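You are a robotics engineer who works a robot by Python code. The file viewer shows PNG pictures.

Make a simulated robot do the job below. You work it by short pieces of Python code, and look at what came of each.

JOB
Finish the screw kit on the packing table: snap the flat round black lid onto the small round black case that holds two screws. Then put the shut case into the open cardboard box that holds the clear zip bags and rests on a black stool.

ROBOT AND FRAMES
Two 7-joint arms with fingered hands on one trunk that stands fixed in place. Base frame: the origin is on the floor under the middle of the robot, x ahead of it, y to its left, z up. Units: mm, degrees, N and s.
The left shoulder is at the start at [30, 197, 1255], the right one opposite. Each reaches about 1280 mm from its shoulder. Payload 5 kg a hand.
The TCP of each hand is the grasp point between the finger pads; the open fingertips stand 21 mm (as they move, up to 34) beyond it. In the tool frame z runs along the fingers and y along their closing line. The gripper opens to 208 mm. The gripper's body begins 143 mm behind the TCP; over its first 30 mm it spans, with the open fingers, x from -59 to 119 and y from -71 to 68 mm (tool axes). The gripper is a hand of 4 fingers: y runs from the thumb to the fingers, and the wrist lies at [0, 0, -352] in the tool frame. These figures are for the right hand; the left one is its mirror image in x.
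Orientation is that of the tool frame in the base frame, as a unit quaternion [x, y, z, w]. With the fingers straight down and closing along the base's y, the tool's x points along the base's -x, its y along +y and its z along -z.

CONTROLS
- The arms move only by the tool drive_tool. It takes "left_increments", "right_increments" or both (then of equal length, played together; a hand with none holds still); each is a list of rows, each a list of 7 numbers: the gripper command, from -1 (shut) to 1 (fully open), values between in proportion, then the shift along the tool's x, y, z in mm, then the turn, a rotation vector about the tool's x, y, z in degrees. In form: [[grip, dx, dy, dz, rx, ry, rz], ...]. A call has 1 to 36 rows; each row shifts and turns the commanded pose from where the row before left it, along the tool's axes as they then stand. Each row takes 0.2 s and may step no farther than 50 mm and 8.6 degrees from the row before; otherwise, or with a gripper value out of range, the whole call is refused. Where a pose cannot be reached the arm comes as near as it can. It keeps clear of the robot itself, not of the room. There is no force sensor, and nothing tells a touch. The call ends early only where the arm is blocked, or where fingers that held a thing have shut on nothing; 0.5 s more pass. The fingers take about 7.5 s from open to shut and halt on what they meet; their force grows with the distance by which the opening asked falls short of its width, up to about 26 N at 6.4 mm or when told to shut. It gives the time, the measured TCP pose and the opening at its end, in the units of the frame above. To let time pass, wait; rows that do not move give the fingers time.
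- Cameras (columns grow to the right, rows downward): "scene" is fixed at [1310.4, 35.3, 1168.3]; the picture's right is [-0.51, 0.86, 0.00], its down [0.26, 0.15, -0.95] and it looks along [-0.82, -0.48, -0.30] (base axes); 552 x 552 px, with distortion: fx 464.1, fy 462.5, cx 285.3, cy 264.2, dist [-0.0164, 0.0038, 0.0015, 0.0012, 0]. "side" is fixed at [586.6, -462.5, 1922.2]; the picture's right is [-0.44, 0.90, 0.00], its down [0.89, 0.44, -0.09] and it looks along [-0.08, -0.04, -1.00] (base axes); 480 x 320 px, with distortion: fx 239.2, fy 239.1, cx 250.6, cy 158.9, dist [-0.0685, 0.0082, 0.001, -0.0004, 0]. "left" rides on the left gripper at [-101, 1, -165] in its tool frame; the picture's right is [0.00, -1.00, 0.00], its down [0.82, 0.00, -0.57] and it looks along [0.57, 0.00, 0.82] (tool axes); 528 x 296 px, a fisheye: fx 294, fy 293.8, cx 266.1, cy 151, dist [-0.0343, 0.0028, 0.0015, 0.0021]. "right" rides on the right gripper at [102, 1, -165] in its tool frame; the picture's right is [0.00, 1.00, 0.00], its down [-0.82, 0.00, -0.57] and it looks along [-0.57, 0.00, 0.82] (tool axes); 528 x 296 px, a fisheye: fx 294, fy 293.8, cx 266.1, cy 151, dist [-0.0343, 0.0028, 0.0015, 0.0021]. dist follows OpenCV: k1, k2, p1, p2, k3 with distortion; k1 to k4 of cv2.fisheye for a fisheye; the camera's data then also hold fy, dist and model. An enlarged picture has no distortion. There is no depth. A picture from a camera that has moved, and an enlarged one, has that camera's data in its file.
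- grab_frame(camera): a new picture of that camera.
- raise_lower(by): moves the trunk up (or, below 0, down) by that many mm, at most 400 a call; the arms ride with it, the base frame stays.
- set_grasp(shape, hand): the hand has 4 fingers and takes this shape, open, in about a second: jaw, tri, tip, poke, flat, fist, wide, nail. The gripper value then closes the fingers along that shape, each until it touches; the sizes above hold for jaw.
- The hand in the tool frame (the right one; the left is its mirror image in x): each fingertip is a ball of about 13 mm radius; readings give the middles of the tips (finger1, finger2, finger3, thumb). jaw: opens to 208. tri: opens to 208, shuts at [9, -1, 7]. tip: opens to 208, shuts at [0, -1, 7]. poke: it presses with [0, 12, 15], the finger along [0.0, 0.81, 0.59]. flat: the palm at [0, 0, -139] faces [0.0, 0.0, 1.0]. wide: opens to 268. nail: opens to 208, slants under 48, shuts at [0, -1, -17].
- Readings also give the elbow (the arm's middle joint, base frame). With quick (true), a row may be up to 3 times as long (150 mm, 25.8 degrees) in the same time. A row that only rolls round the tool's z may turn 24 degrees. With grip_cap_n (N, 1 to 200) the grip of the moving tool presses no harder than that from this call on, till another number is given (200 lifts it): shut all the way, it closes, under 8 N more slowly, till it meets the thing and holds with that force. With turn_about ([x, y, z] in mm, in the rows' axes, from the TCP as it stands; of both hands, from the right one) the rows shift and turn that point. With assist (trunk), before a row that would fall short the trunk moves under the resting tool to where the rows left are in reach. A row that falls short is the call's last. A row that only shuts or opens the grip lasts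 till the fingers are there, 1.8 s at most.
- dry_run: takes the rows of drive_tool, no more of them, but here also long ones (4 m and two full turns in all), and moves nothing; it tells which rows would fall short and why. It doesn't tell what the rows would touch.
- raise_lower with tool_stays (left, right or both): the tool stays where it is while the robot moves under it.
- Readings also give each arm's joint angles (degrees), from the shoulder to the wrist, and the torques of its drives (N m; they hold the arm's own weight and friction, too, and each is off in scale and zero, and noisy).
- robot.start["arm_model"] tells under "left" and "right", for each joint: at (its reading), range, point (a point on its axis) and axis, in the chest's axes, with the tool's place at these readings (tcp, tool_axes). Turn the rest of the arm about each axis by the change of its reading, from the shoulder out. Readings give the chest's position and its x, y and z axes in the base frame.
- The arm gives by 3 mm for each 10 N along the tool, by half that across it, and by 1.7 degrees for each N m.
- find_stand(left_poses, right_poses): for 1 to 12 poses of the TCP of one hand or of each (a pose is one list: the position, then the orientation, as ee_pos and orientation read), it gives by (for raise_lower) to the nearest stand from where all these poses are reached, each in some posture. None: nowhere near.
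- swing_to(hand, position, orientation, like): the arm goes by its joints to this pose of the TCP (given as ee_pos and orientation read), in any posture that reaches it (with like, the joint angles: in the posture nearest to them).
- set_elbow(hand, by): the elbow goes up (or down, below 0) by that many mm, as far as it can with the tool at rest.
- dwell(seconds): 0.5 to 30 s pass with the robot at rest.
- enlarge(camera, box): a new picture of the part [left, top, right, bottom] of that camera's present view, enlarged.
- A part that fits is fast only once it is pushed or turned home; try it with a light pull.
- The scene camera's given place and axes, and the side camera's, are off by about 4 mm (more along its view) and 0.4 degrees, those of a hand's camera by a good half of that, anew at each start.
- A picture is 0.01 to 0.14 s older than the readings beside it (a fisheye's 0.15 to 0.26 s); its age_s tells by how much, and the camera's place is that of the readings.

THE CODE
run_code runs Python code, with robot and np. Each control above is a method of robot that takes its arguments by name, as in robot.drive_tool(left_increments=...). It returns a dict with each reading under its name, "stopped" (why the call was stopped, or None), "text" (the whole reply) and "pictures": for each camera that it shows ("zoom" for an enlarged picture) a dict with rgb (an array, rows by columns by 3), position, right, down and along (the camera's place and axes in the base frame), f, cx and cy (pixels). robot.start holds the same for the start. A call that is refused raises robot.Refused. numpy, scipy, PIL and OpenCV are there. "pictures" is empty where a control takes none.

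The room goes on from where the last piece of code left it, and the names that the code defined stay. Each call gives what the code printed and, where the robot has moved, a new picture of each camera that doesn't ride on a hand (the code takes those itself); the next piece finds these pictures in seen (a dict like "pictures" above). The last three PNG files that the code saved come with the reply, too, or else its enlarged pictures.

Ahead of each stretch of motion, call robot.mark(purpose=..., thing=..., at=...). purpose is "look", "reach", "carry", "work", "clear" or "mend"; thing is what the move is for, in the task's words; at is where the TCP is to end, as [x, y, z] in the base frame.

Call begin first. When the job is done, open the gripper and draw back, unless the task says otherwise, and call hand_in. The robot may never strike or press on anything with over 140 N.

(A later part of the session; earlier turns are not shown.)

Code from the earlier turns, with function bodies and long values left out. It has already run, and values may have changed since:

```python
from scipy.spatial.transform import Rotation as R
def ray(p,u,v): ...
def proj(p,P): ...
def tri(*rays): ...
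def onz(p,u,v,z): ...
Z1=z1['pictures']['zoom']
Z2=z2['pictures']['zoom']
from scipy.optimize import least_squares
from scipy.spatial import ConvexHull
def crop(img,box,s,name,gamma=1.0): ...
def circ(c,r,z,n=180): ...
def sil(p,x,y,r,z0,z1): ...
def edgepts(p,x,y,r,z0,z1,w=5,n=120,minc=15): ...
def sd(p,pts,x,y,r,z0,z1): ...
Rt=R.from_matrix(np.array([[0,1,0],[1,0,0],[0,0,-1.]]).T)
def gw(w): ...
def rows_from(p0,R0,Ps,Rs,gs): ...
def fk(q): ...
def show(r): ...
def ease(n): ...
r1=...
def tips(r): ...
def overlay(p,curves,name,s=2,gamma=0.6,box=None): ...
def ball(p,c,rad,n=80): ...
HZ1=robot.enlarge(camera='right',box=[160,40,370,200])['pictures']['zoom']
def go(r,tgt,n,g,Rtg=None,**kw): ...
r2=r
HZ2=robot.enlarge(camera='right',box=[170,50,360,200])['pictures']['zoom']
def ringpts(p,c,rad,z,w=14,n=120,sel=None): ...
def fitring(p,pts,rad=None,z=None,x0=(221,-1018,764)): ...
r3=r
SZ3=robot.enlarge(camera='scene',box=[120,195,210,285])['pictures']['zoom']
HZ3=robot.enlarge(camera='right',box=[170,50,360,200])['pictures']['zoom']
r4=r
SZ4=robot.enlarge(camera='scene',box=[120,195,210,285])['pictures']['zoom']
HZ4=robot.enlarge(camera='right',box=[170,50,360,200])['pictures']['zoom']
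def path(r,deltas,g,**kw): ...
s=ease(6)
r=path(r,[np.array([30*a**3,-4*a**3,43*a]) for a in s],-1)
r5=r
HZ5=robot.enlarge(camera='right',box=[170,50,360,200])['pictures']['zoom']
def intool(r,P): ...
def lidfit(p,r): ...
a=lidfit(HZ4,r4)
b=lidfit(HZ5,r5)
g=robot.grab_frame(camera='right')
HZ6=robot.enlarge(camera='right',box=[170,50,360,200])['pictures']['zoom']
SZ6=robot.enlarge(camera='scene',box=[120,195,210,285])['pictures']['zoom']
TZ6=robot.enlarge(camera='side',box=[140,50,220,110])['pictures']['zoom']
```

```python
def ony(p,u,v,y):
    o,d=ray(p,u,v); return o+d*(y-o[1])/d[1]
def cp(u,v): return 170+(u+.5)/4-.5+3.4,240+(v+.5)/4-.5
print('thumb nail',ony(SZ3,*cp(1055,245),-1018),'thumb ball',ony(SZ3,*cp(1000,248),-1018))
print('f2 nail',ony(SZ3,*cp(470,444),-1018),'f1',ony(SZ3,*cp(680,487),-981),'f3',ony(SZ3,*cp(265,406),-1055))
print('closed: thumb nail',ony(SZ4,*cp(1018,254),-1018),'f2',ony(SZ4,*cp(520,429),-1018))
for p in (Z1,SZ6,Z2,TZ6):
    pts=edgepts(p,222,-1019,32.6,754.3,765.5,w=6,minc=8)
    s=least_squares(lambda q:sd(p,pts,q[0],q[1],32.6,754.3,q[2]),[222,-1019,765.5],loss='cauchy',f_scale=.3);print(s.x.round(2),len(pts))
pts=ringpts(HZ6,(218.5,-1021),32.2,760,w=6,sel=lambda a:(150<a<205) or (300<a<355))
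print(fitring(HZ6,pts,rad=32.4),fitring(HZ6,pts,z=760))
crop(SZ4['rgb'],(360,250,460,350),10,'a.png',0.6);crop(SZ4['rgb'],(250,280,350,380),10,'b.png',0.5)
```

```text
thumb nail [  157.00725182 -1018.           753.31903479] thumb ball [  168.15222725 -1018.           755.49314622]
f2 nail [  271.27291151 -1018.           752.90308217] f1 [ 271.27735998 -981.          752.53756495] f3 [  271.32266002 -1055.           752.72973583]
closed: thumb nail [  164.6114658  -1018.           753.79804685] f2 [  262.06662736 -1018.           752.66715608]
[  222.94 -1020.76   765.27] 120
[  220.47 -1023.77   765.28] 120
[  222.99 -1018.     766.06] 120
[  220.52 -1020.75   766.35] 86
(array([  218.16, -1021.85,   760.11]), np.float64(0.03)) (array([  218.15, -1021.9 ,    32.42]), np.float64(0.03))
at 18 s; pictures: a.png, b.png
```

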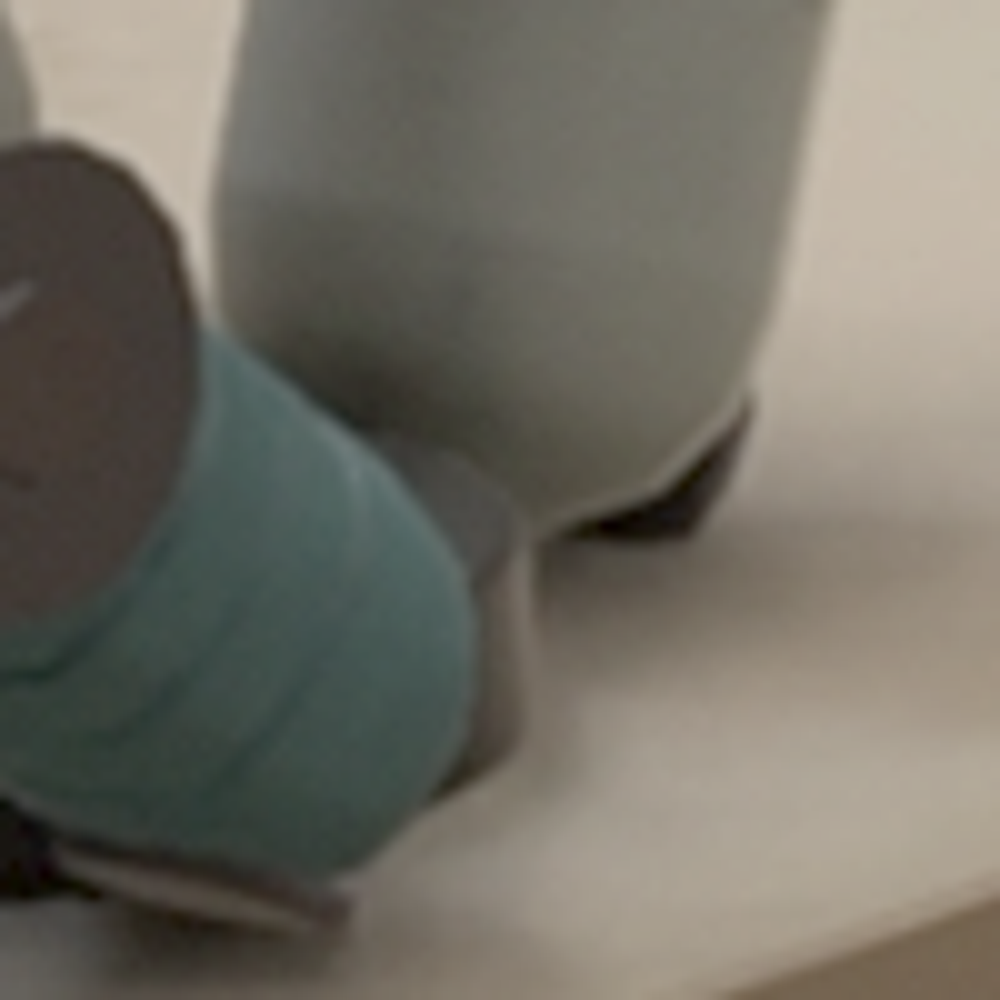

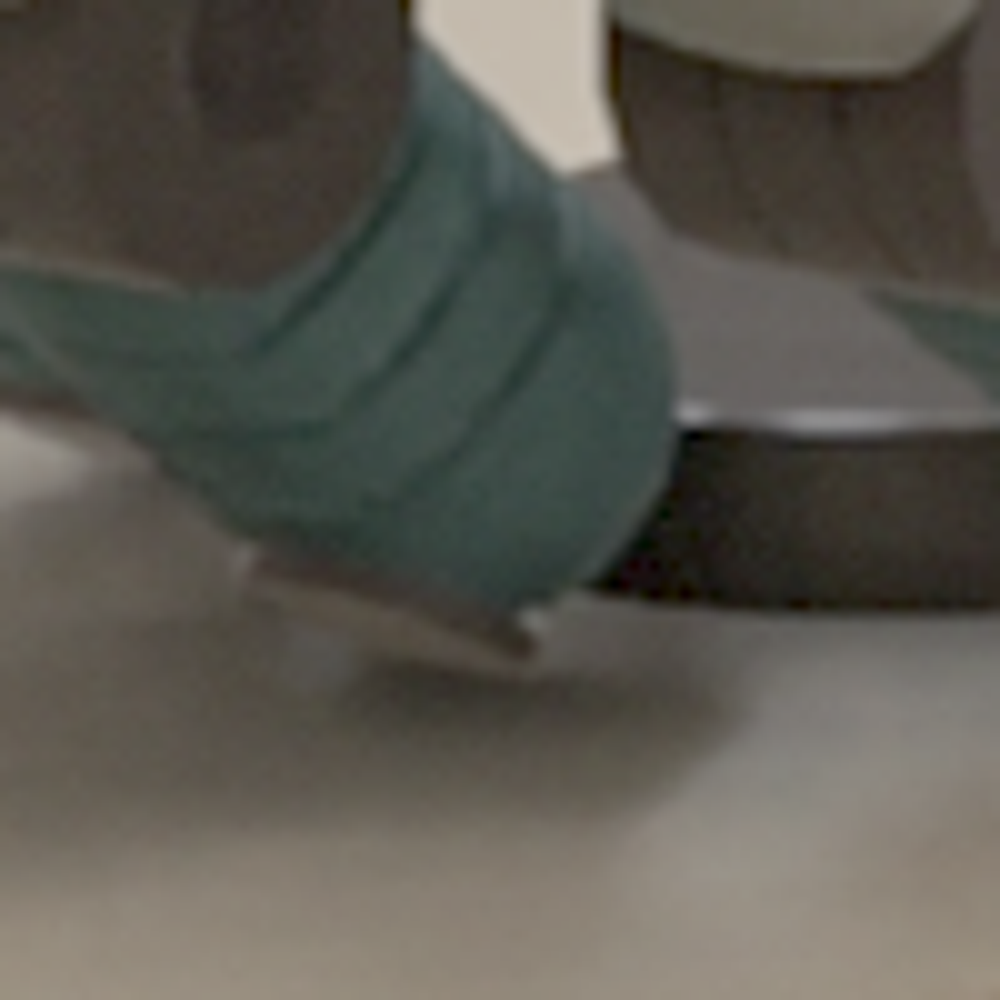

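```python
robot.mark(purpose='mend',thing='flat round black lid',at=[218.6,-1021.7,772])
Rt2=Rt*R.from_rotvec([-0.7,0,0],degrees=True)
p=np.array(r['right_ee_pos']);Rm=R.from_quat(r['right_orientation'])
# the pose at rest, from the latest hand picture
Mc=np.array([HZ6['right'],HZ6['down'],HZ6['along']]);Mc5=np.array([HZ5['right'],HZ5['down'],HZ5['along']])
print(HZ6['position'],HZ5['position'],HZ6['along'],HZ5['along'], HZ4['position']-np.array(r4['right_ee_pos']))
camT=np.mean([intool(rr,pp['position']) for rr,pp in ((r1,HZ1),(r2,HZ2),(r3,HZ3),(r4,HZ4))],0);print([intool(rr,pp['position']).round(1) for rr,pp in ((r1,HZ1),(r2,HZ2),(r3,HZ3),(r4,HZ4))])
p=(p+2*(HZ6['position']-Rm.apply(camT)))/3;print(p)
tgt=np.array([218.6,-1021.7,774.5]);n=19
sx=np.r_[ease(14),np.ones(n-14)]
sz=np.interp(np.arange(1,n+1),[0,4,14,17,18,19],[0,.06,.55,.92,.98,1])
rv=(Rm.inv()*Rt2).as_rotvec()
rows=rows_from(p,Rm,[p+(tgt-p)*np.array([a,a,b]) for a,b in zip(sx,sz)],[Rm*R.from_rotvec(rv*a) for a in sx],[gw(75)]*n)
r=robot.drive_tool(right_increments=rows);show(r);r7=r
SZ7=robot.enlarge(camera='scene',box=[120,195,210,285])['pictures']['zoom']
HZ7=robot.enlarge(camera='right',box=[170,50,360,200])['pictures']['zoom']
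crop(SZ7['rgb'],(170,240,490,400),4,'a.png',0.7)
overlay(HZ7,[],'b.png')
def toolcam(p):
    # the picture's camera in a hand-fixed frame: base axes, origin at the TCP
    q=dict(p);q['position']=np.array([1,102,165.]);a=np.radians(35)
    q['right']=np.array([1,0,0.]);q['down']=np.array([0,-np.cos(a),np.sin(a)]);q['along']=np.array([0,-np.sin(a),-np.cos(a)]);return q
def lidfit(p,c=(-2,-1.5,-13),sel=lambda a:205<a<300 or a>330 or a<15):
    q=toolcam(p);c=np.array(c,float)
    for w in (12,5):
        pts=ringpts(q,c,32.4,c[2],w=w,sel=sel);c,e=fitring(q,pts,rad=32.4,x0=c)
    return c,e,len(pts)
for pp in (HZ2,HZ3,HZ4,HZ7): print(lidfit(pp))
```

```text
[ 239.6 -919.6  971.3] [ 239.9 -919.6  971.5] [-0.003  -0.5743 -0.8187] [-0.0033 -0.5743 -0.8187] [  1.4 102.5 163.5]
[array([ 101. ,    0.7, -163.1]), array([ 101.2,    0.3, -164. ]), array([ 102.1,   -2.4, -164.3]), array([ 102.3,    1.5, -163.6])]
[  238.91699701 -1021.83877541   807.9750795 ]
stopped None t 23.4
right_ee_pos [219.9, -1021.6, 775.3]
right_orientation [0.706, 0.708, 0.007, 0.004]
right_width 74.3
right_fingertips [[37.1, 50.4, 7.7], [0.6, 50.6, 7.6], [-36.9, 49.5, 8.1], [0.7, -53.4, 6.1]]
right_joint angles [52.6, 53.1, -55.4, 59.4, 45.4, 65.4, -99.3]
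right_joint torques [-6.07, -64.28, -12.83, -14.16, 0.02, 0.22, 0.08]
right_elbow [243.7, -605.1, 1289.9]
chest position [3.5, -4.5, 1153.9]
tips base [[270.3, -984.3, 768.5], [270.6, -1020.8, 768.5], [269.6, -1058.3, 767.8], [166.6, -1021.0, 768.4]]
rot err (base) [ 0.24 -0.89  0.16]
(array([ -0.13,  -2.39, -15.43]), np.float64(0.03), 45)
(array([  0.32,  -2.18, -12.  ]), np.float64(0.03), 45)
(array([ -1.27,  -2.71, -12.12]), np.float64(0.03), 38)
(array([ -0.59,  -0.23, -14.05]), np.float64(0.05), 45)
at 23 s; pictures: scene, side, a.png, b.png
```

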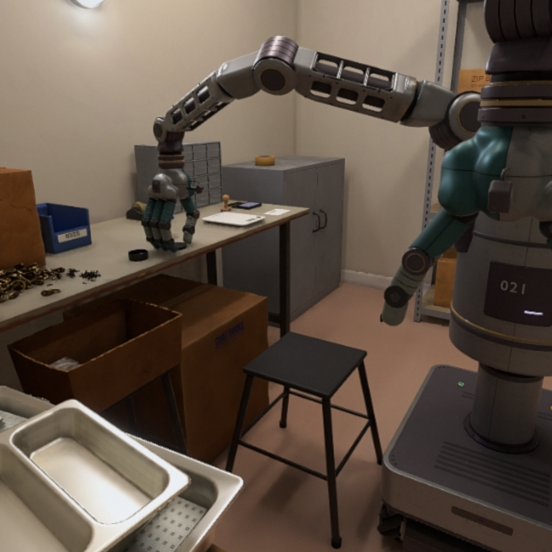

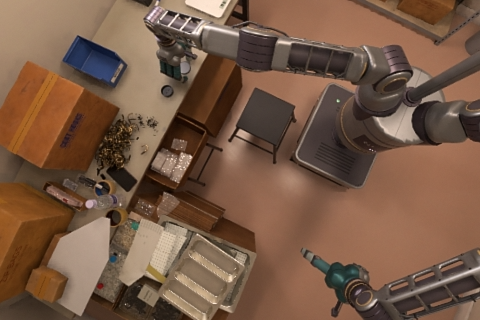

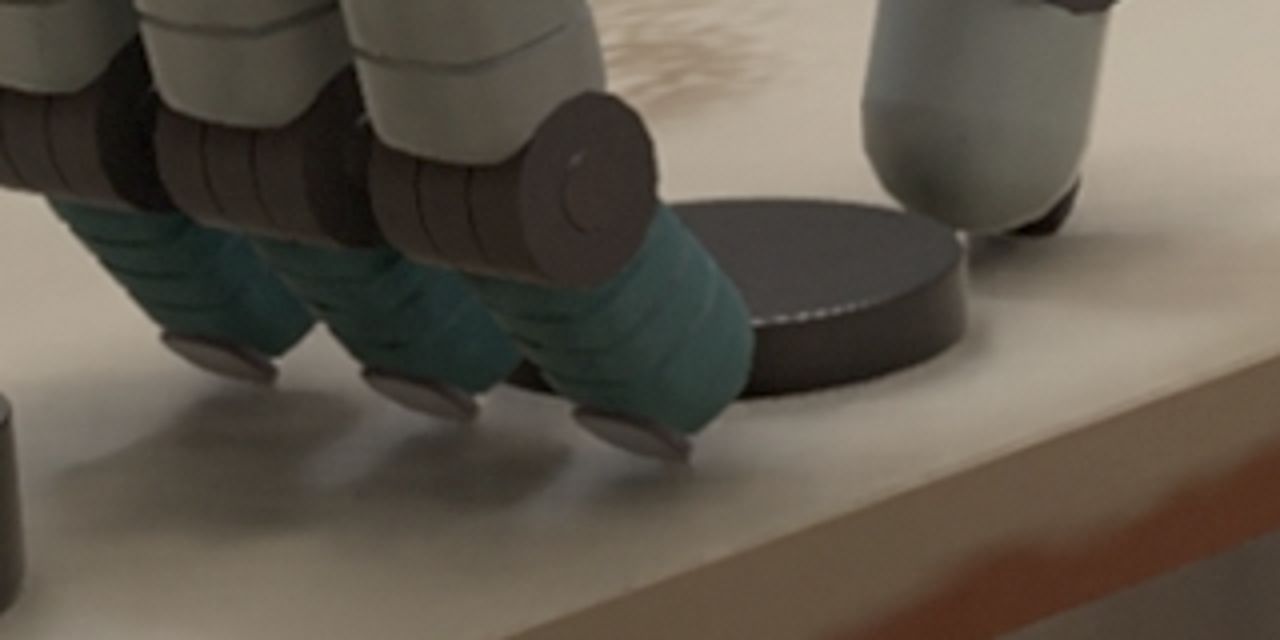

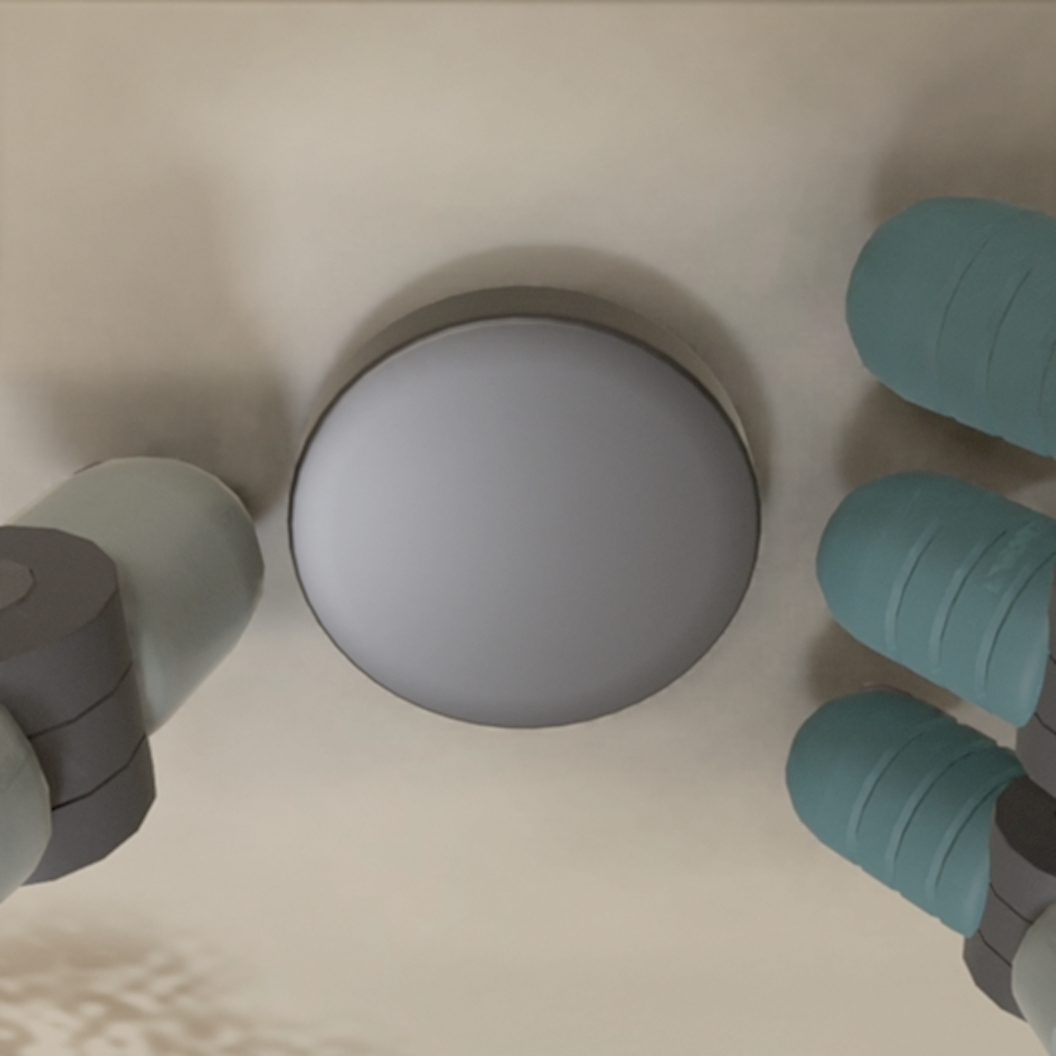

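```python
robot.mark(purpose='mend',thing='flat round black lid',at=[218.5,-1021.6,772])
G=gw(55)
r=robot.drive_tool(right_increments=[[gw(75),0,-1.3,3.6,0.3,0,0],[G,0,0,0,0,0,0],[G,0,0,0,0,0,0],[G,0,0,0,0,0,0]],grip_cap_n=5);show(r);r8=r
SZ8=robot.enlarge(camera='scene',box=[120,195,210,285])['pictures']['zoom']
HZ8=robot.enlarge(camera='right',box=[170,50,360,200])['pictures']['zoom']
crop(SZ8['rgb'],(170,240,490,400),4,'a.png',0.7)
overlay(HZ8,[],'b.png');print(lidfit(HZ8))
```

```text
stopped None t 25.0
right_ee_pos [217.0, -1022.2, 774.3]
right_orientation [0.707, 0.708, 0.0, 0.002]
right_width 60.1
right_fingertips [[36.8, 41.9, 8.5], [0.0, 41.8, 8.8], [-37.3, 41.7, 7.7], [-0.8, -45.9, 5.9]]
right_joint angles [52.4, 53.4, -55.6, 59.4, 45.0, 65.0, -99.0]
right_joint torques [-5.97, -60.29, -10.7, -12.97, 0.58, 0.12, 0.02]
right_elbow [245.0, -605.1, 1290.1]
chest position [3.9, -2.4, 1154.3]
tips base [[258.9, -985.4, 765.8], [258.8, -1022.2, 765.6], [258.8, -1059.5, 766.8], [171.1, -1023.1, 768.3]]
rot err (base) [-0.16 -0.16  0.08]
(array([  0.07,  -0.41, -12.18]), np.float64(0.09), 40)
at 25 s; pictures: scene, side, a.png, b.png
```

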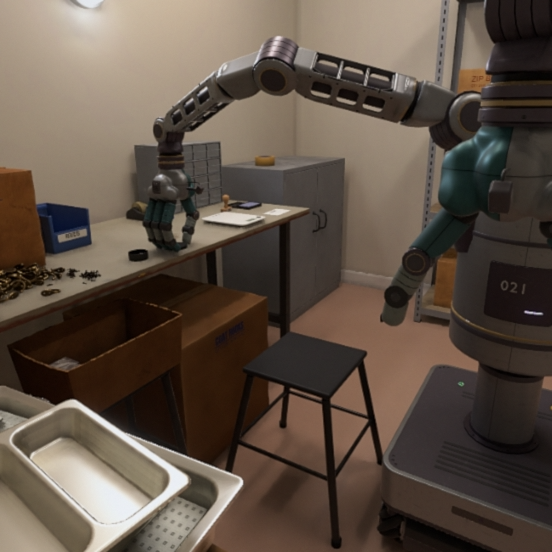

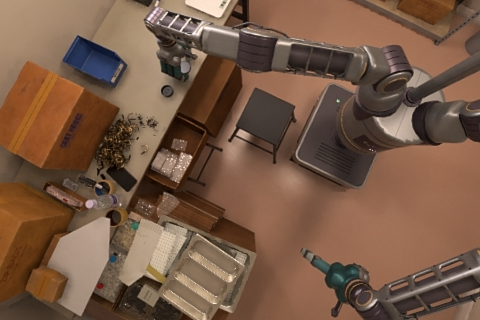

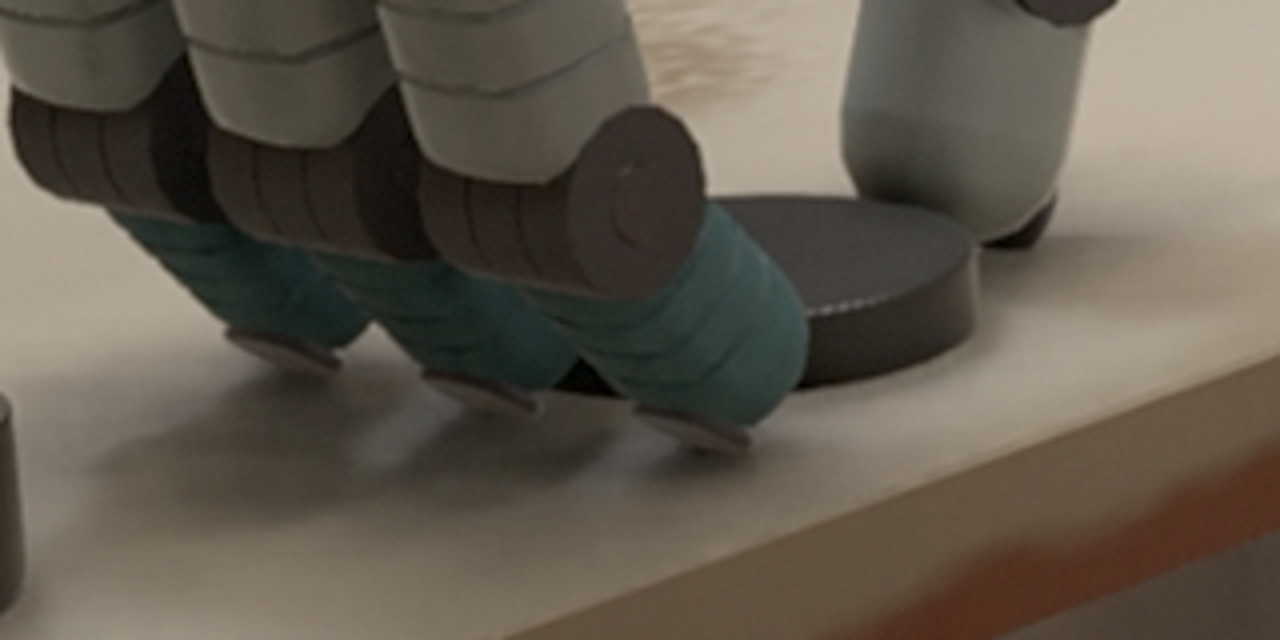

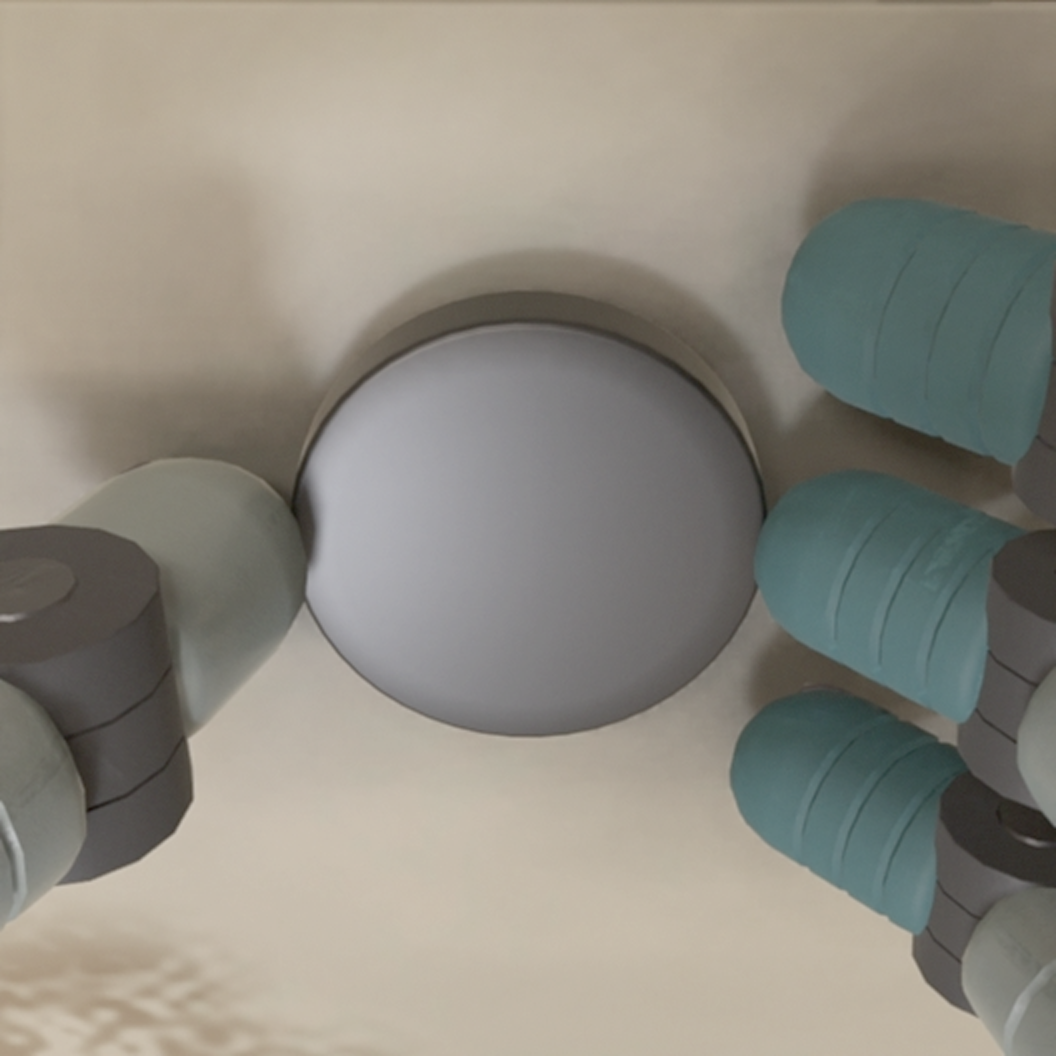

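```python
robot.mark(purpose='carry',thing='flat round black lid',at=[368,-1040,812])
r=path(r,[np.array([0,0,z]) for z in (1.5,4,7,9)],G);show(r);r9=r
SZ9=robot.enlarge(camera='scene',box=[120,195,210,285])['pictures']['zoom']
HZ9=robot.enlarge(camera='right',box=[170,50,360,200])['pictures']['zoom']
crop(SZ9['rgb'],(170,240,490,400),4,'a.png',0.7)
overlay(HZ9,[],'b.png');print(lidfit(HZ9))
```

```text
stopped None t 26.2
right_ee_pos [218.9, -1022.5, 780.5]
right_orientation [0.707, 0.708, 0.002, 0.002]
right_width 60.2
right_fingertips [[36.8, 41.9, 8.5], [0.0, 41.8, 8.8], [-37.3, 41.7, 7.7], [-0.8, -45.9, 5.9]]
right_joint angles [52.1, 52.6, -55.6, 59.8, 44.7, 65.3, -99.0]
right_joint torques [-5.33, -63.06, -12.74, -14.42, 0.02, 0.24, 0.06]
right_elbow [245.1, -602.7, 1296.6]
chest position [4.1, -2.9, 1154.3]
tips base [[260.8, -985.6, 772.2], [260.7, -1022.4, 771.9], [260.7, -1059.7, 773.0], [173.0, -1023.4, 774.3]]
rot err (base) [ 0.   -0.32  0.08]
(array([  0.57,  -0.17, -12.24]), np.float64(0.19), 40)
at 26 s; pictures: scene, side, a.png, b.png
```

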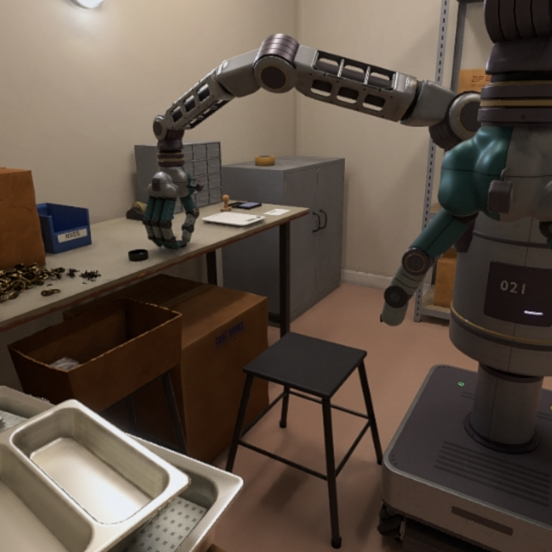

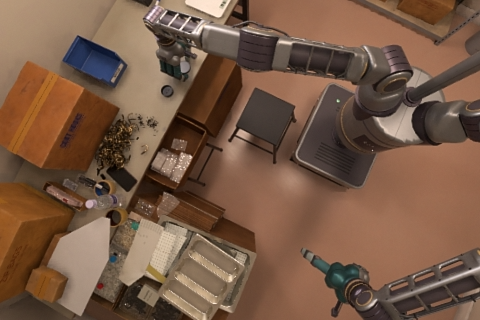

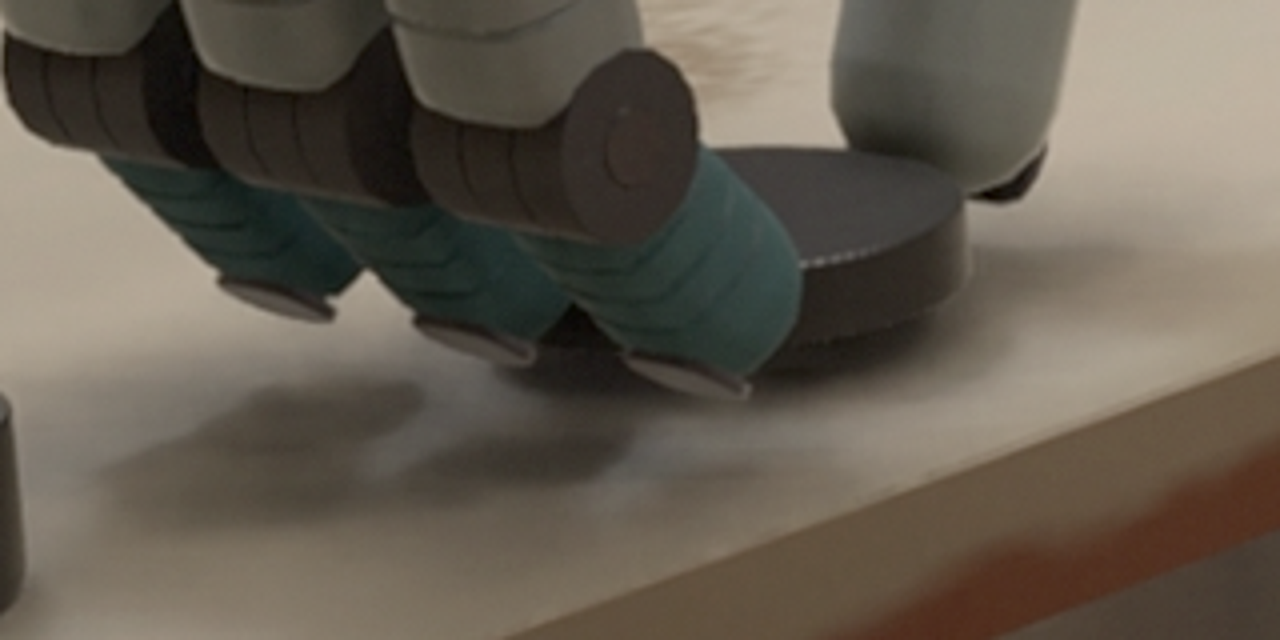

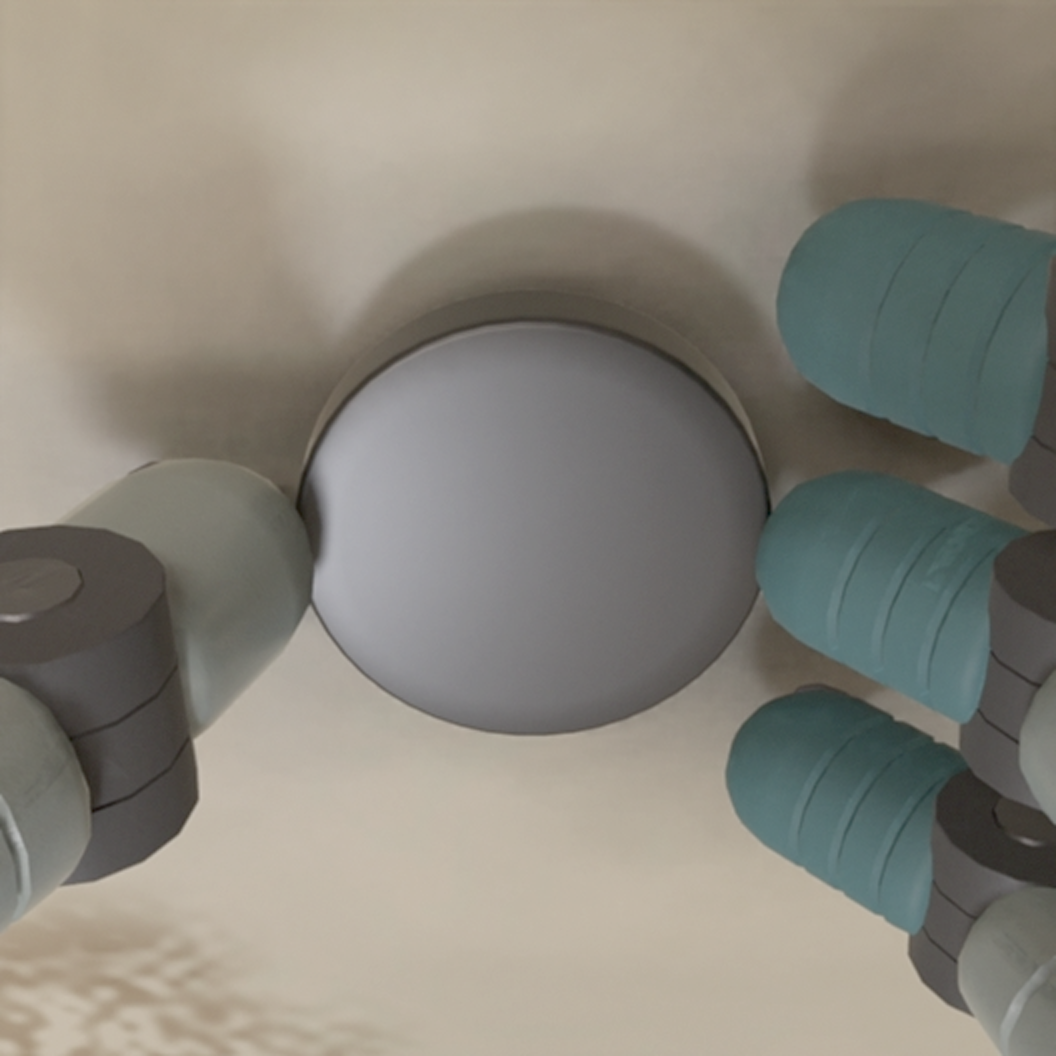

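```python
robot.mark(purpose='carry',thing='flat round black lid',at=[368.3,-1040,809])
n=12;s=ease(n);t=np.arange(1,n+1)/n
zz=np.interp(np.arange(1,n+1),[0,1,2,3,4,5,6,8,10,12],[0,4,13,23,31,35,36,34,30.5,28.5])
r=path(r,[np.array([149.6*a,-17.7*a,z]) for a,z in zip(s,zz)],G);show(r);r10=r
def look():
    h=robot.enlarge(camera='right',box=[170,50,360,200])['pictures']['zoom']
    s=robot.enlarge(camera='scene',box=[95,205,185,295])['pictures']['zoom']
    t=robot.enlarge(camera='side',box=[128,62,208,115])['pictures']['zoom']
    overlay(h,[],'a.png');crop(s['rgb'],(120,170,420,370),4,'b.png',0.6);crop(t['rgb'],(150,90,330,250),6,'c.png',0.6)
    return h,s,t
HZ10,SZ10,TZ10=look();print(lidfit(HZ10,c=(0,0,-12),sel=lambda a:200<a<340))
```

```text
stopped None t 28.9
right_ee_pos [367.2, -1042.1, 809.5]
right_orientation [0.707, 0.708, 0.001, 0.001]
right_width 60.2
right_fingertips [[36.8, 41.9, 8.5], [0.0, 41.8, 8.8], [-37.3, 41.7, 7.7], [-0.8, -45.9, 5.9]]
right_joint angles [52.4, 60.0, -55.0, 35.2, 42.7, 77.0, -80.9]
right_joint torques [-8.18, -70.52, -8.87, -14.85, 0.06, 0.13, 0.05]
right_elbow [263.5, -609.5, 1237.2]
chest position [4.2, -4.4, 1153.3]
tips base [[409.1, -1005.2, 801.1], [409.0, -1042.0, 800.8], [409.0, -1079.3, 801.9], [321.3, -1043.0, 803.5]]
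rot err (base) [ 0.   -0.16  0.08]
(array([  0.6 ,  -0.4 , -12.58]), np.float64(0.03), 47)
at 29 s; pictures: scene, side, a.png, b.png, c.png
```

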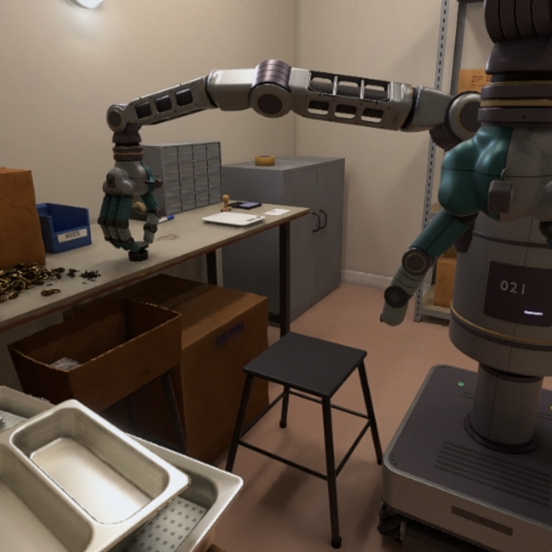

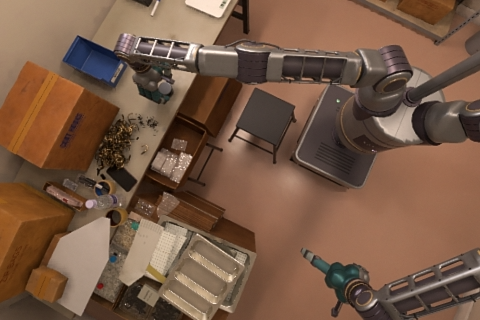

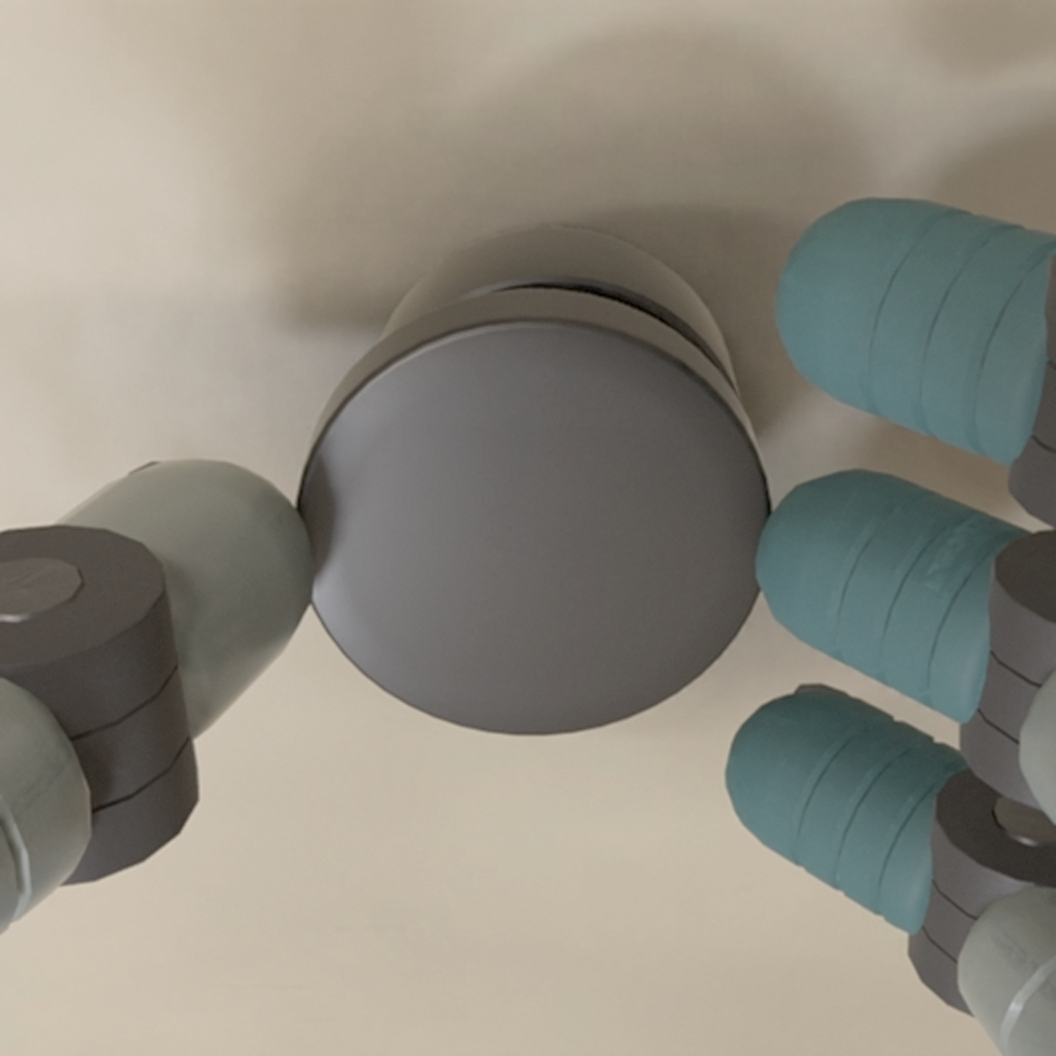

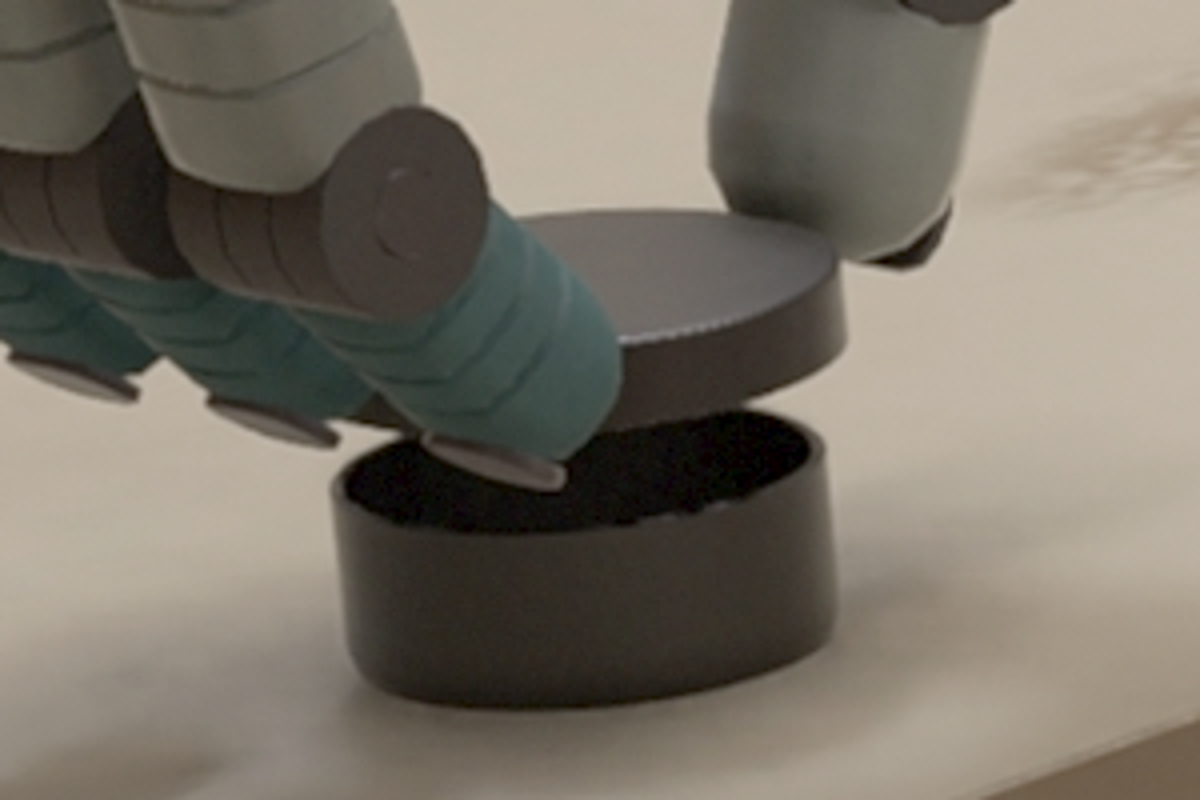

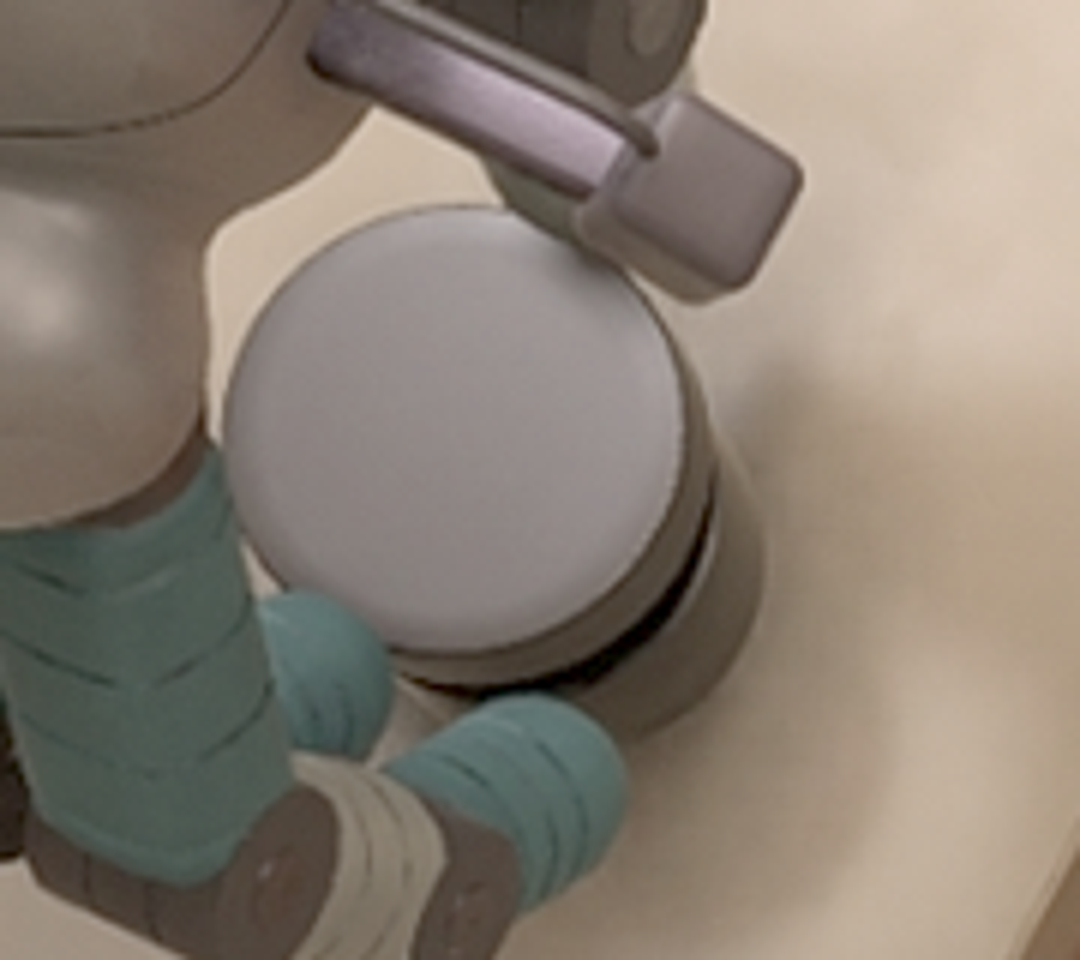

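```python
def off(p,du=3.4):
    q=dict(p);q['cx']=p['cx']-du;return q
def ringres(p,pts,c,rad,z):
    uv=proj(p,circ(c,rad,z,360));h=ConvexHull(uv);return (pts@h.equations[:,:2].T+h.equations[:,2]).max(1)
def fit2(S,T,c,rad,selS,selT,selSb=None,h=11,fr=False):
    c=np.r_[np.array(c,float),rad];S=off(S)
    for w in (4,2.5,2):
        a=ringpts(S,c,c[3],c[2],w=w,sel=selS);b=ringpts(T,c,c[3],c[2],w=w,sel=selT)
        e=ringpts(S,c,c[3],c[2]-h,w=w,sel=selSb) if selSb else np.zeros((0,2))
        f=lambda q:np.r_[ringres(S,a,q,q[3],q[2]),ringres(T,b,q,q[3],q[2]),ringres(S,e,q,q[3],q[2]-h) if len(e) else [],(q[3]-rad)*(0 if fr else 100)]
        s=least_squares(f,c,loss='soft_l1',f_scale=.3);c=s.x
    return c.round(2),np.std(s.fun).round(2),len(a),len(b),len(e)
print('case rim',fit2(Z1,Z2,(370.1,-1038.5,776.7),29.4,lambda a:135<a<320,lambda a:160<a<340,fr=True))
print('lid on table',fit2(Z1,Z2,(222.8,-1018.3,765.5),32.6,lambda a:135<a<315,lambda a:150<a<330,lambda a:a<135 or a>315,fr=True))
sS=lambda a:(138<a<165) or (200<a<235); sT=lambda a:205<a<285 or 305<a<330; sB=lambda a:95<a<140
print('lid on table, same arcs',fit2(Z1,Z2,(222.8,-1018.3,765.5),32.6,sS,sT,sB))
L=fit2(SZ10,TZ10,(367,-1041.5,800),32.6,sS,sT,sB);print('lid now',L)
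q=toolcam(HZ10)
overlay(q,[(circ((0.6,-0.4),32.4,-12.6),(0,255,0)),(circ((0.6,-0.4),32.4,-23.6),(0,255,0)),(circ((0.6+370.1-L[0][0],-0.4-1038.5-L[0][1]),29.3,-12.6-(L[0][2]-776.7)),(255,0,0)),(circ((0.6+370.1-L[0][0],-0.4-1038.5-L[0][1]),29.3,-12.6-(L[0][2]-755.5)),(255,255,0))],'a.png',s=4,box=(130,90,410,290))
overlay(off(SZ10),[(circ(L[0],32.6,L[0][2]),(0,255,0)),(circ(L[0],32.6,L[0][2]-11),(0,255,0)),(circ((370.1,-1038.5),29.4,776.7),(255,0,0))],'b.png',s=5,box=(170,200,370,360))
overlay(TZ10,[(circ(L[0],32.6,L[0][2]),(0,255,0)),(circ(L[0],32.6,L[0][2]-11),(0,255,0)),(circ((370.1,-1038.5),29.4,776.7),(255,0,0))],'c.png',s=8,box=(175,110,295,225))
```

```text
case rim (array([  369.9 , -1038.6 ,   776.64,    29.44]), np.float64(0.39), 61, 60, 0)
lid on table (array([  223.07, -1018.3 ,   765.63,    32.65]), np.float64(0.25), 59, 59, 59)
lid on table, same arcs (array([  223.15, -1018.22,   765.71,    32.6 ]), np.float64(0.21), 20, 34, 15)
lid now (array([  367.95, -1039.75,   800.57,    32.6 ]), np.float64(0.19), 12, 27, 15)
at 29 s; pictures: a.png, b.png, c.png
```

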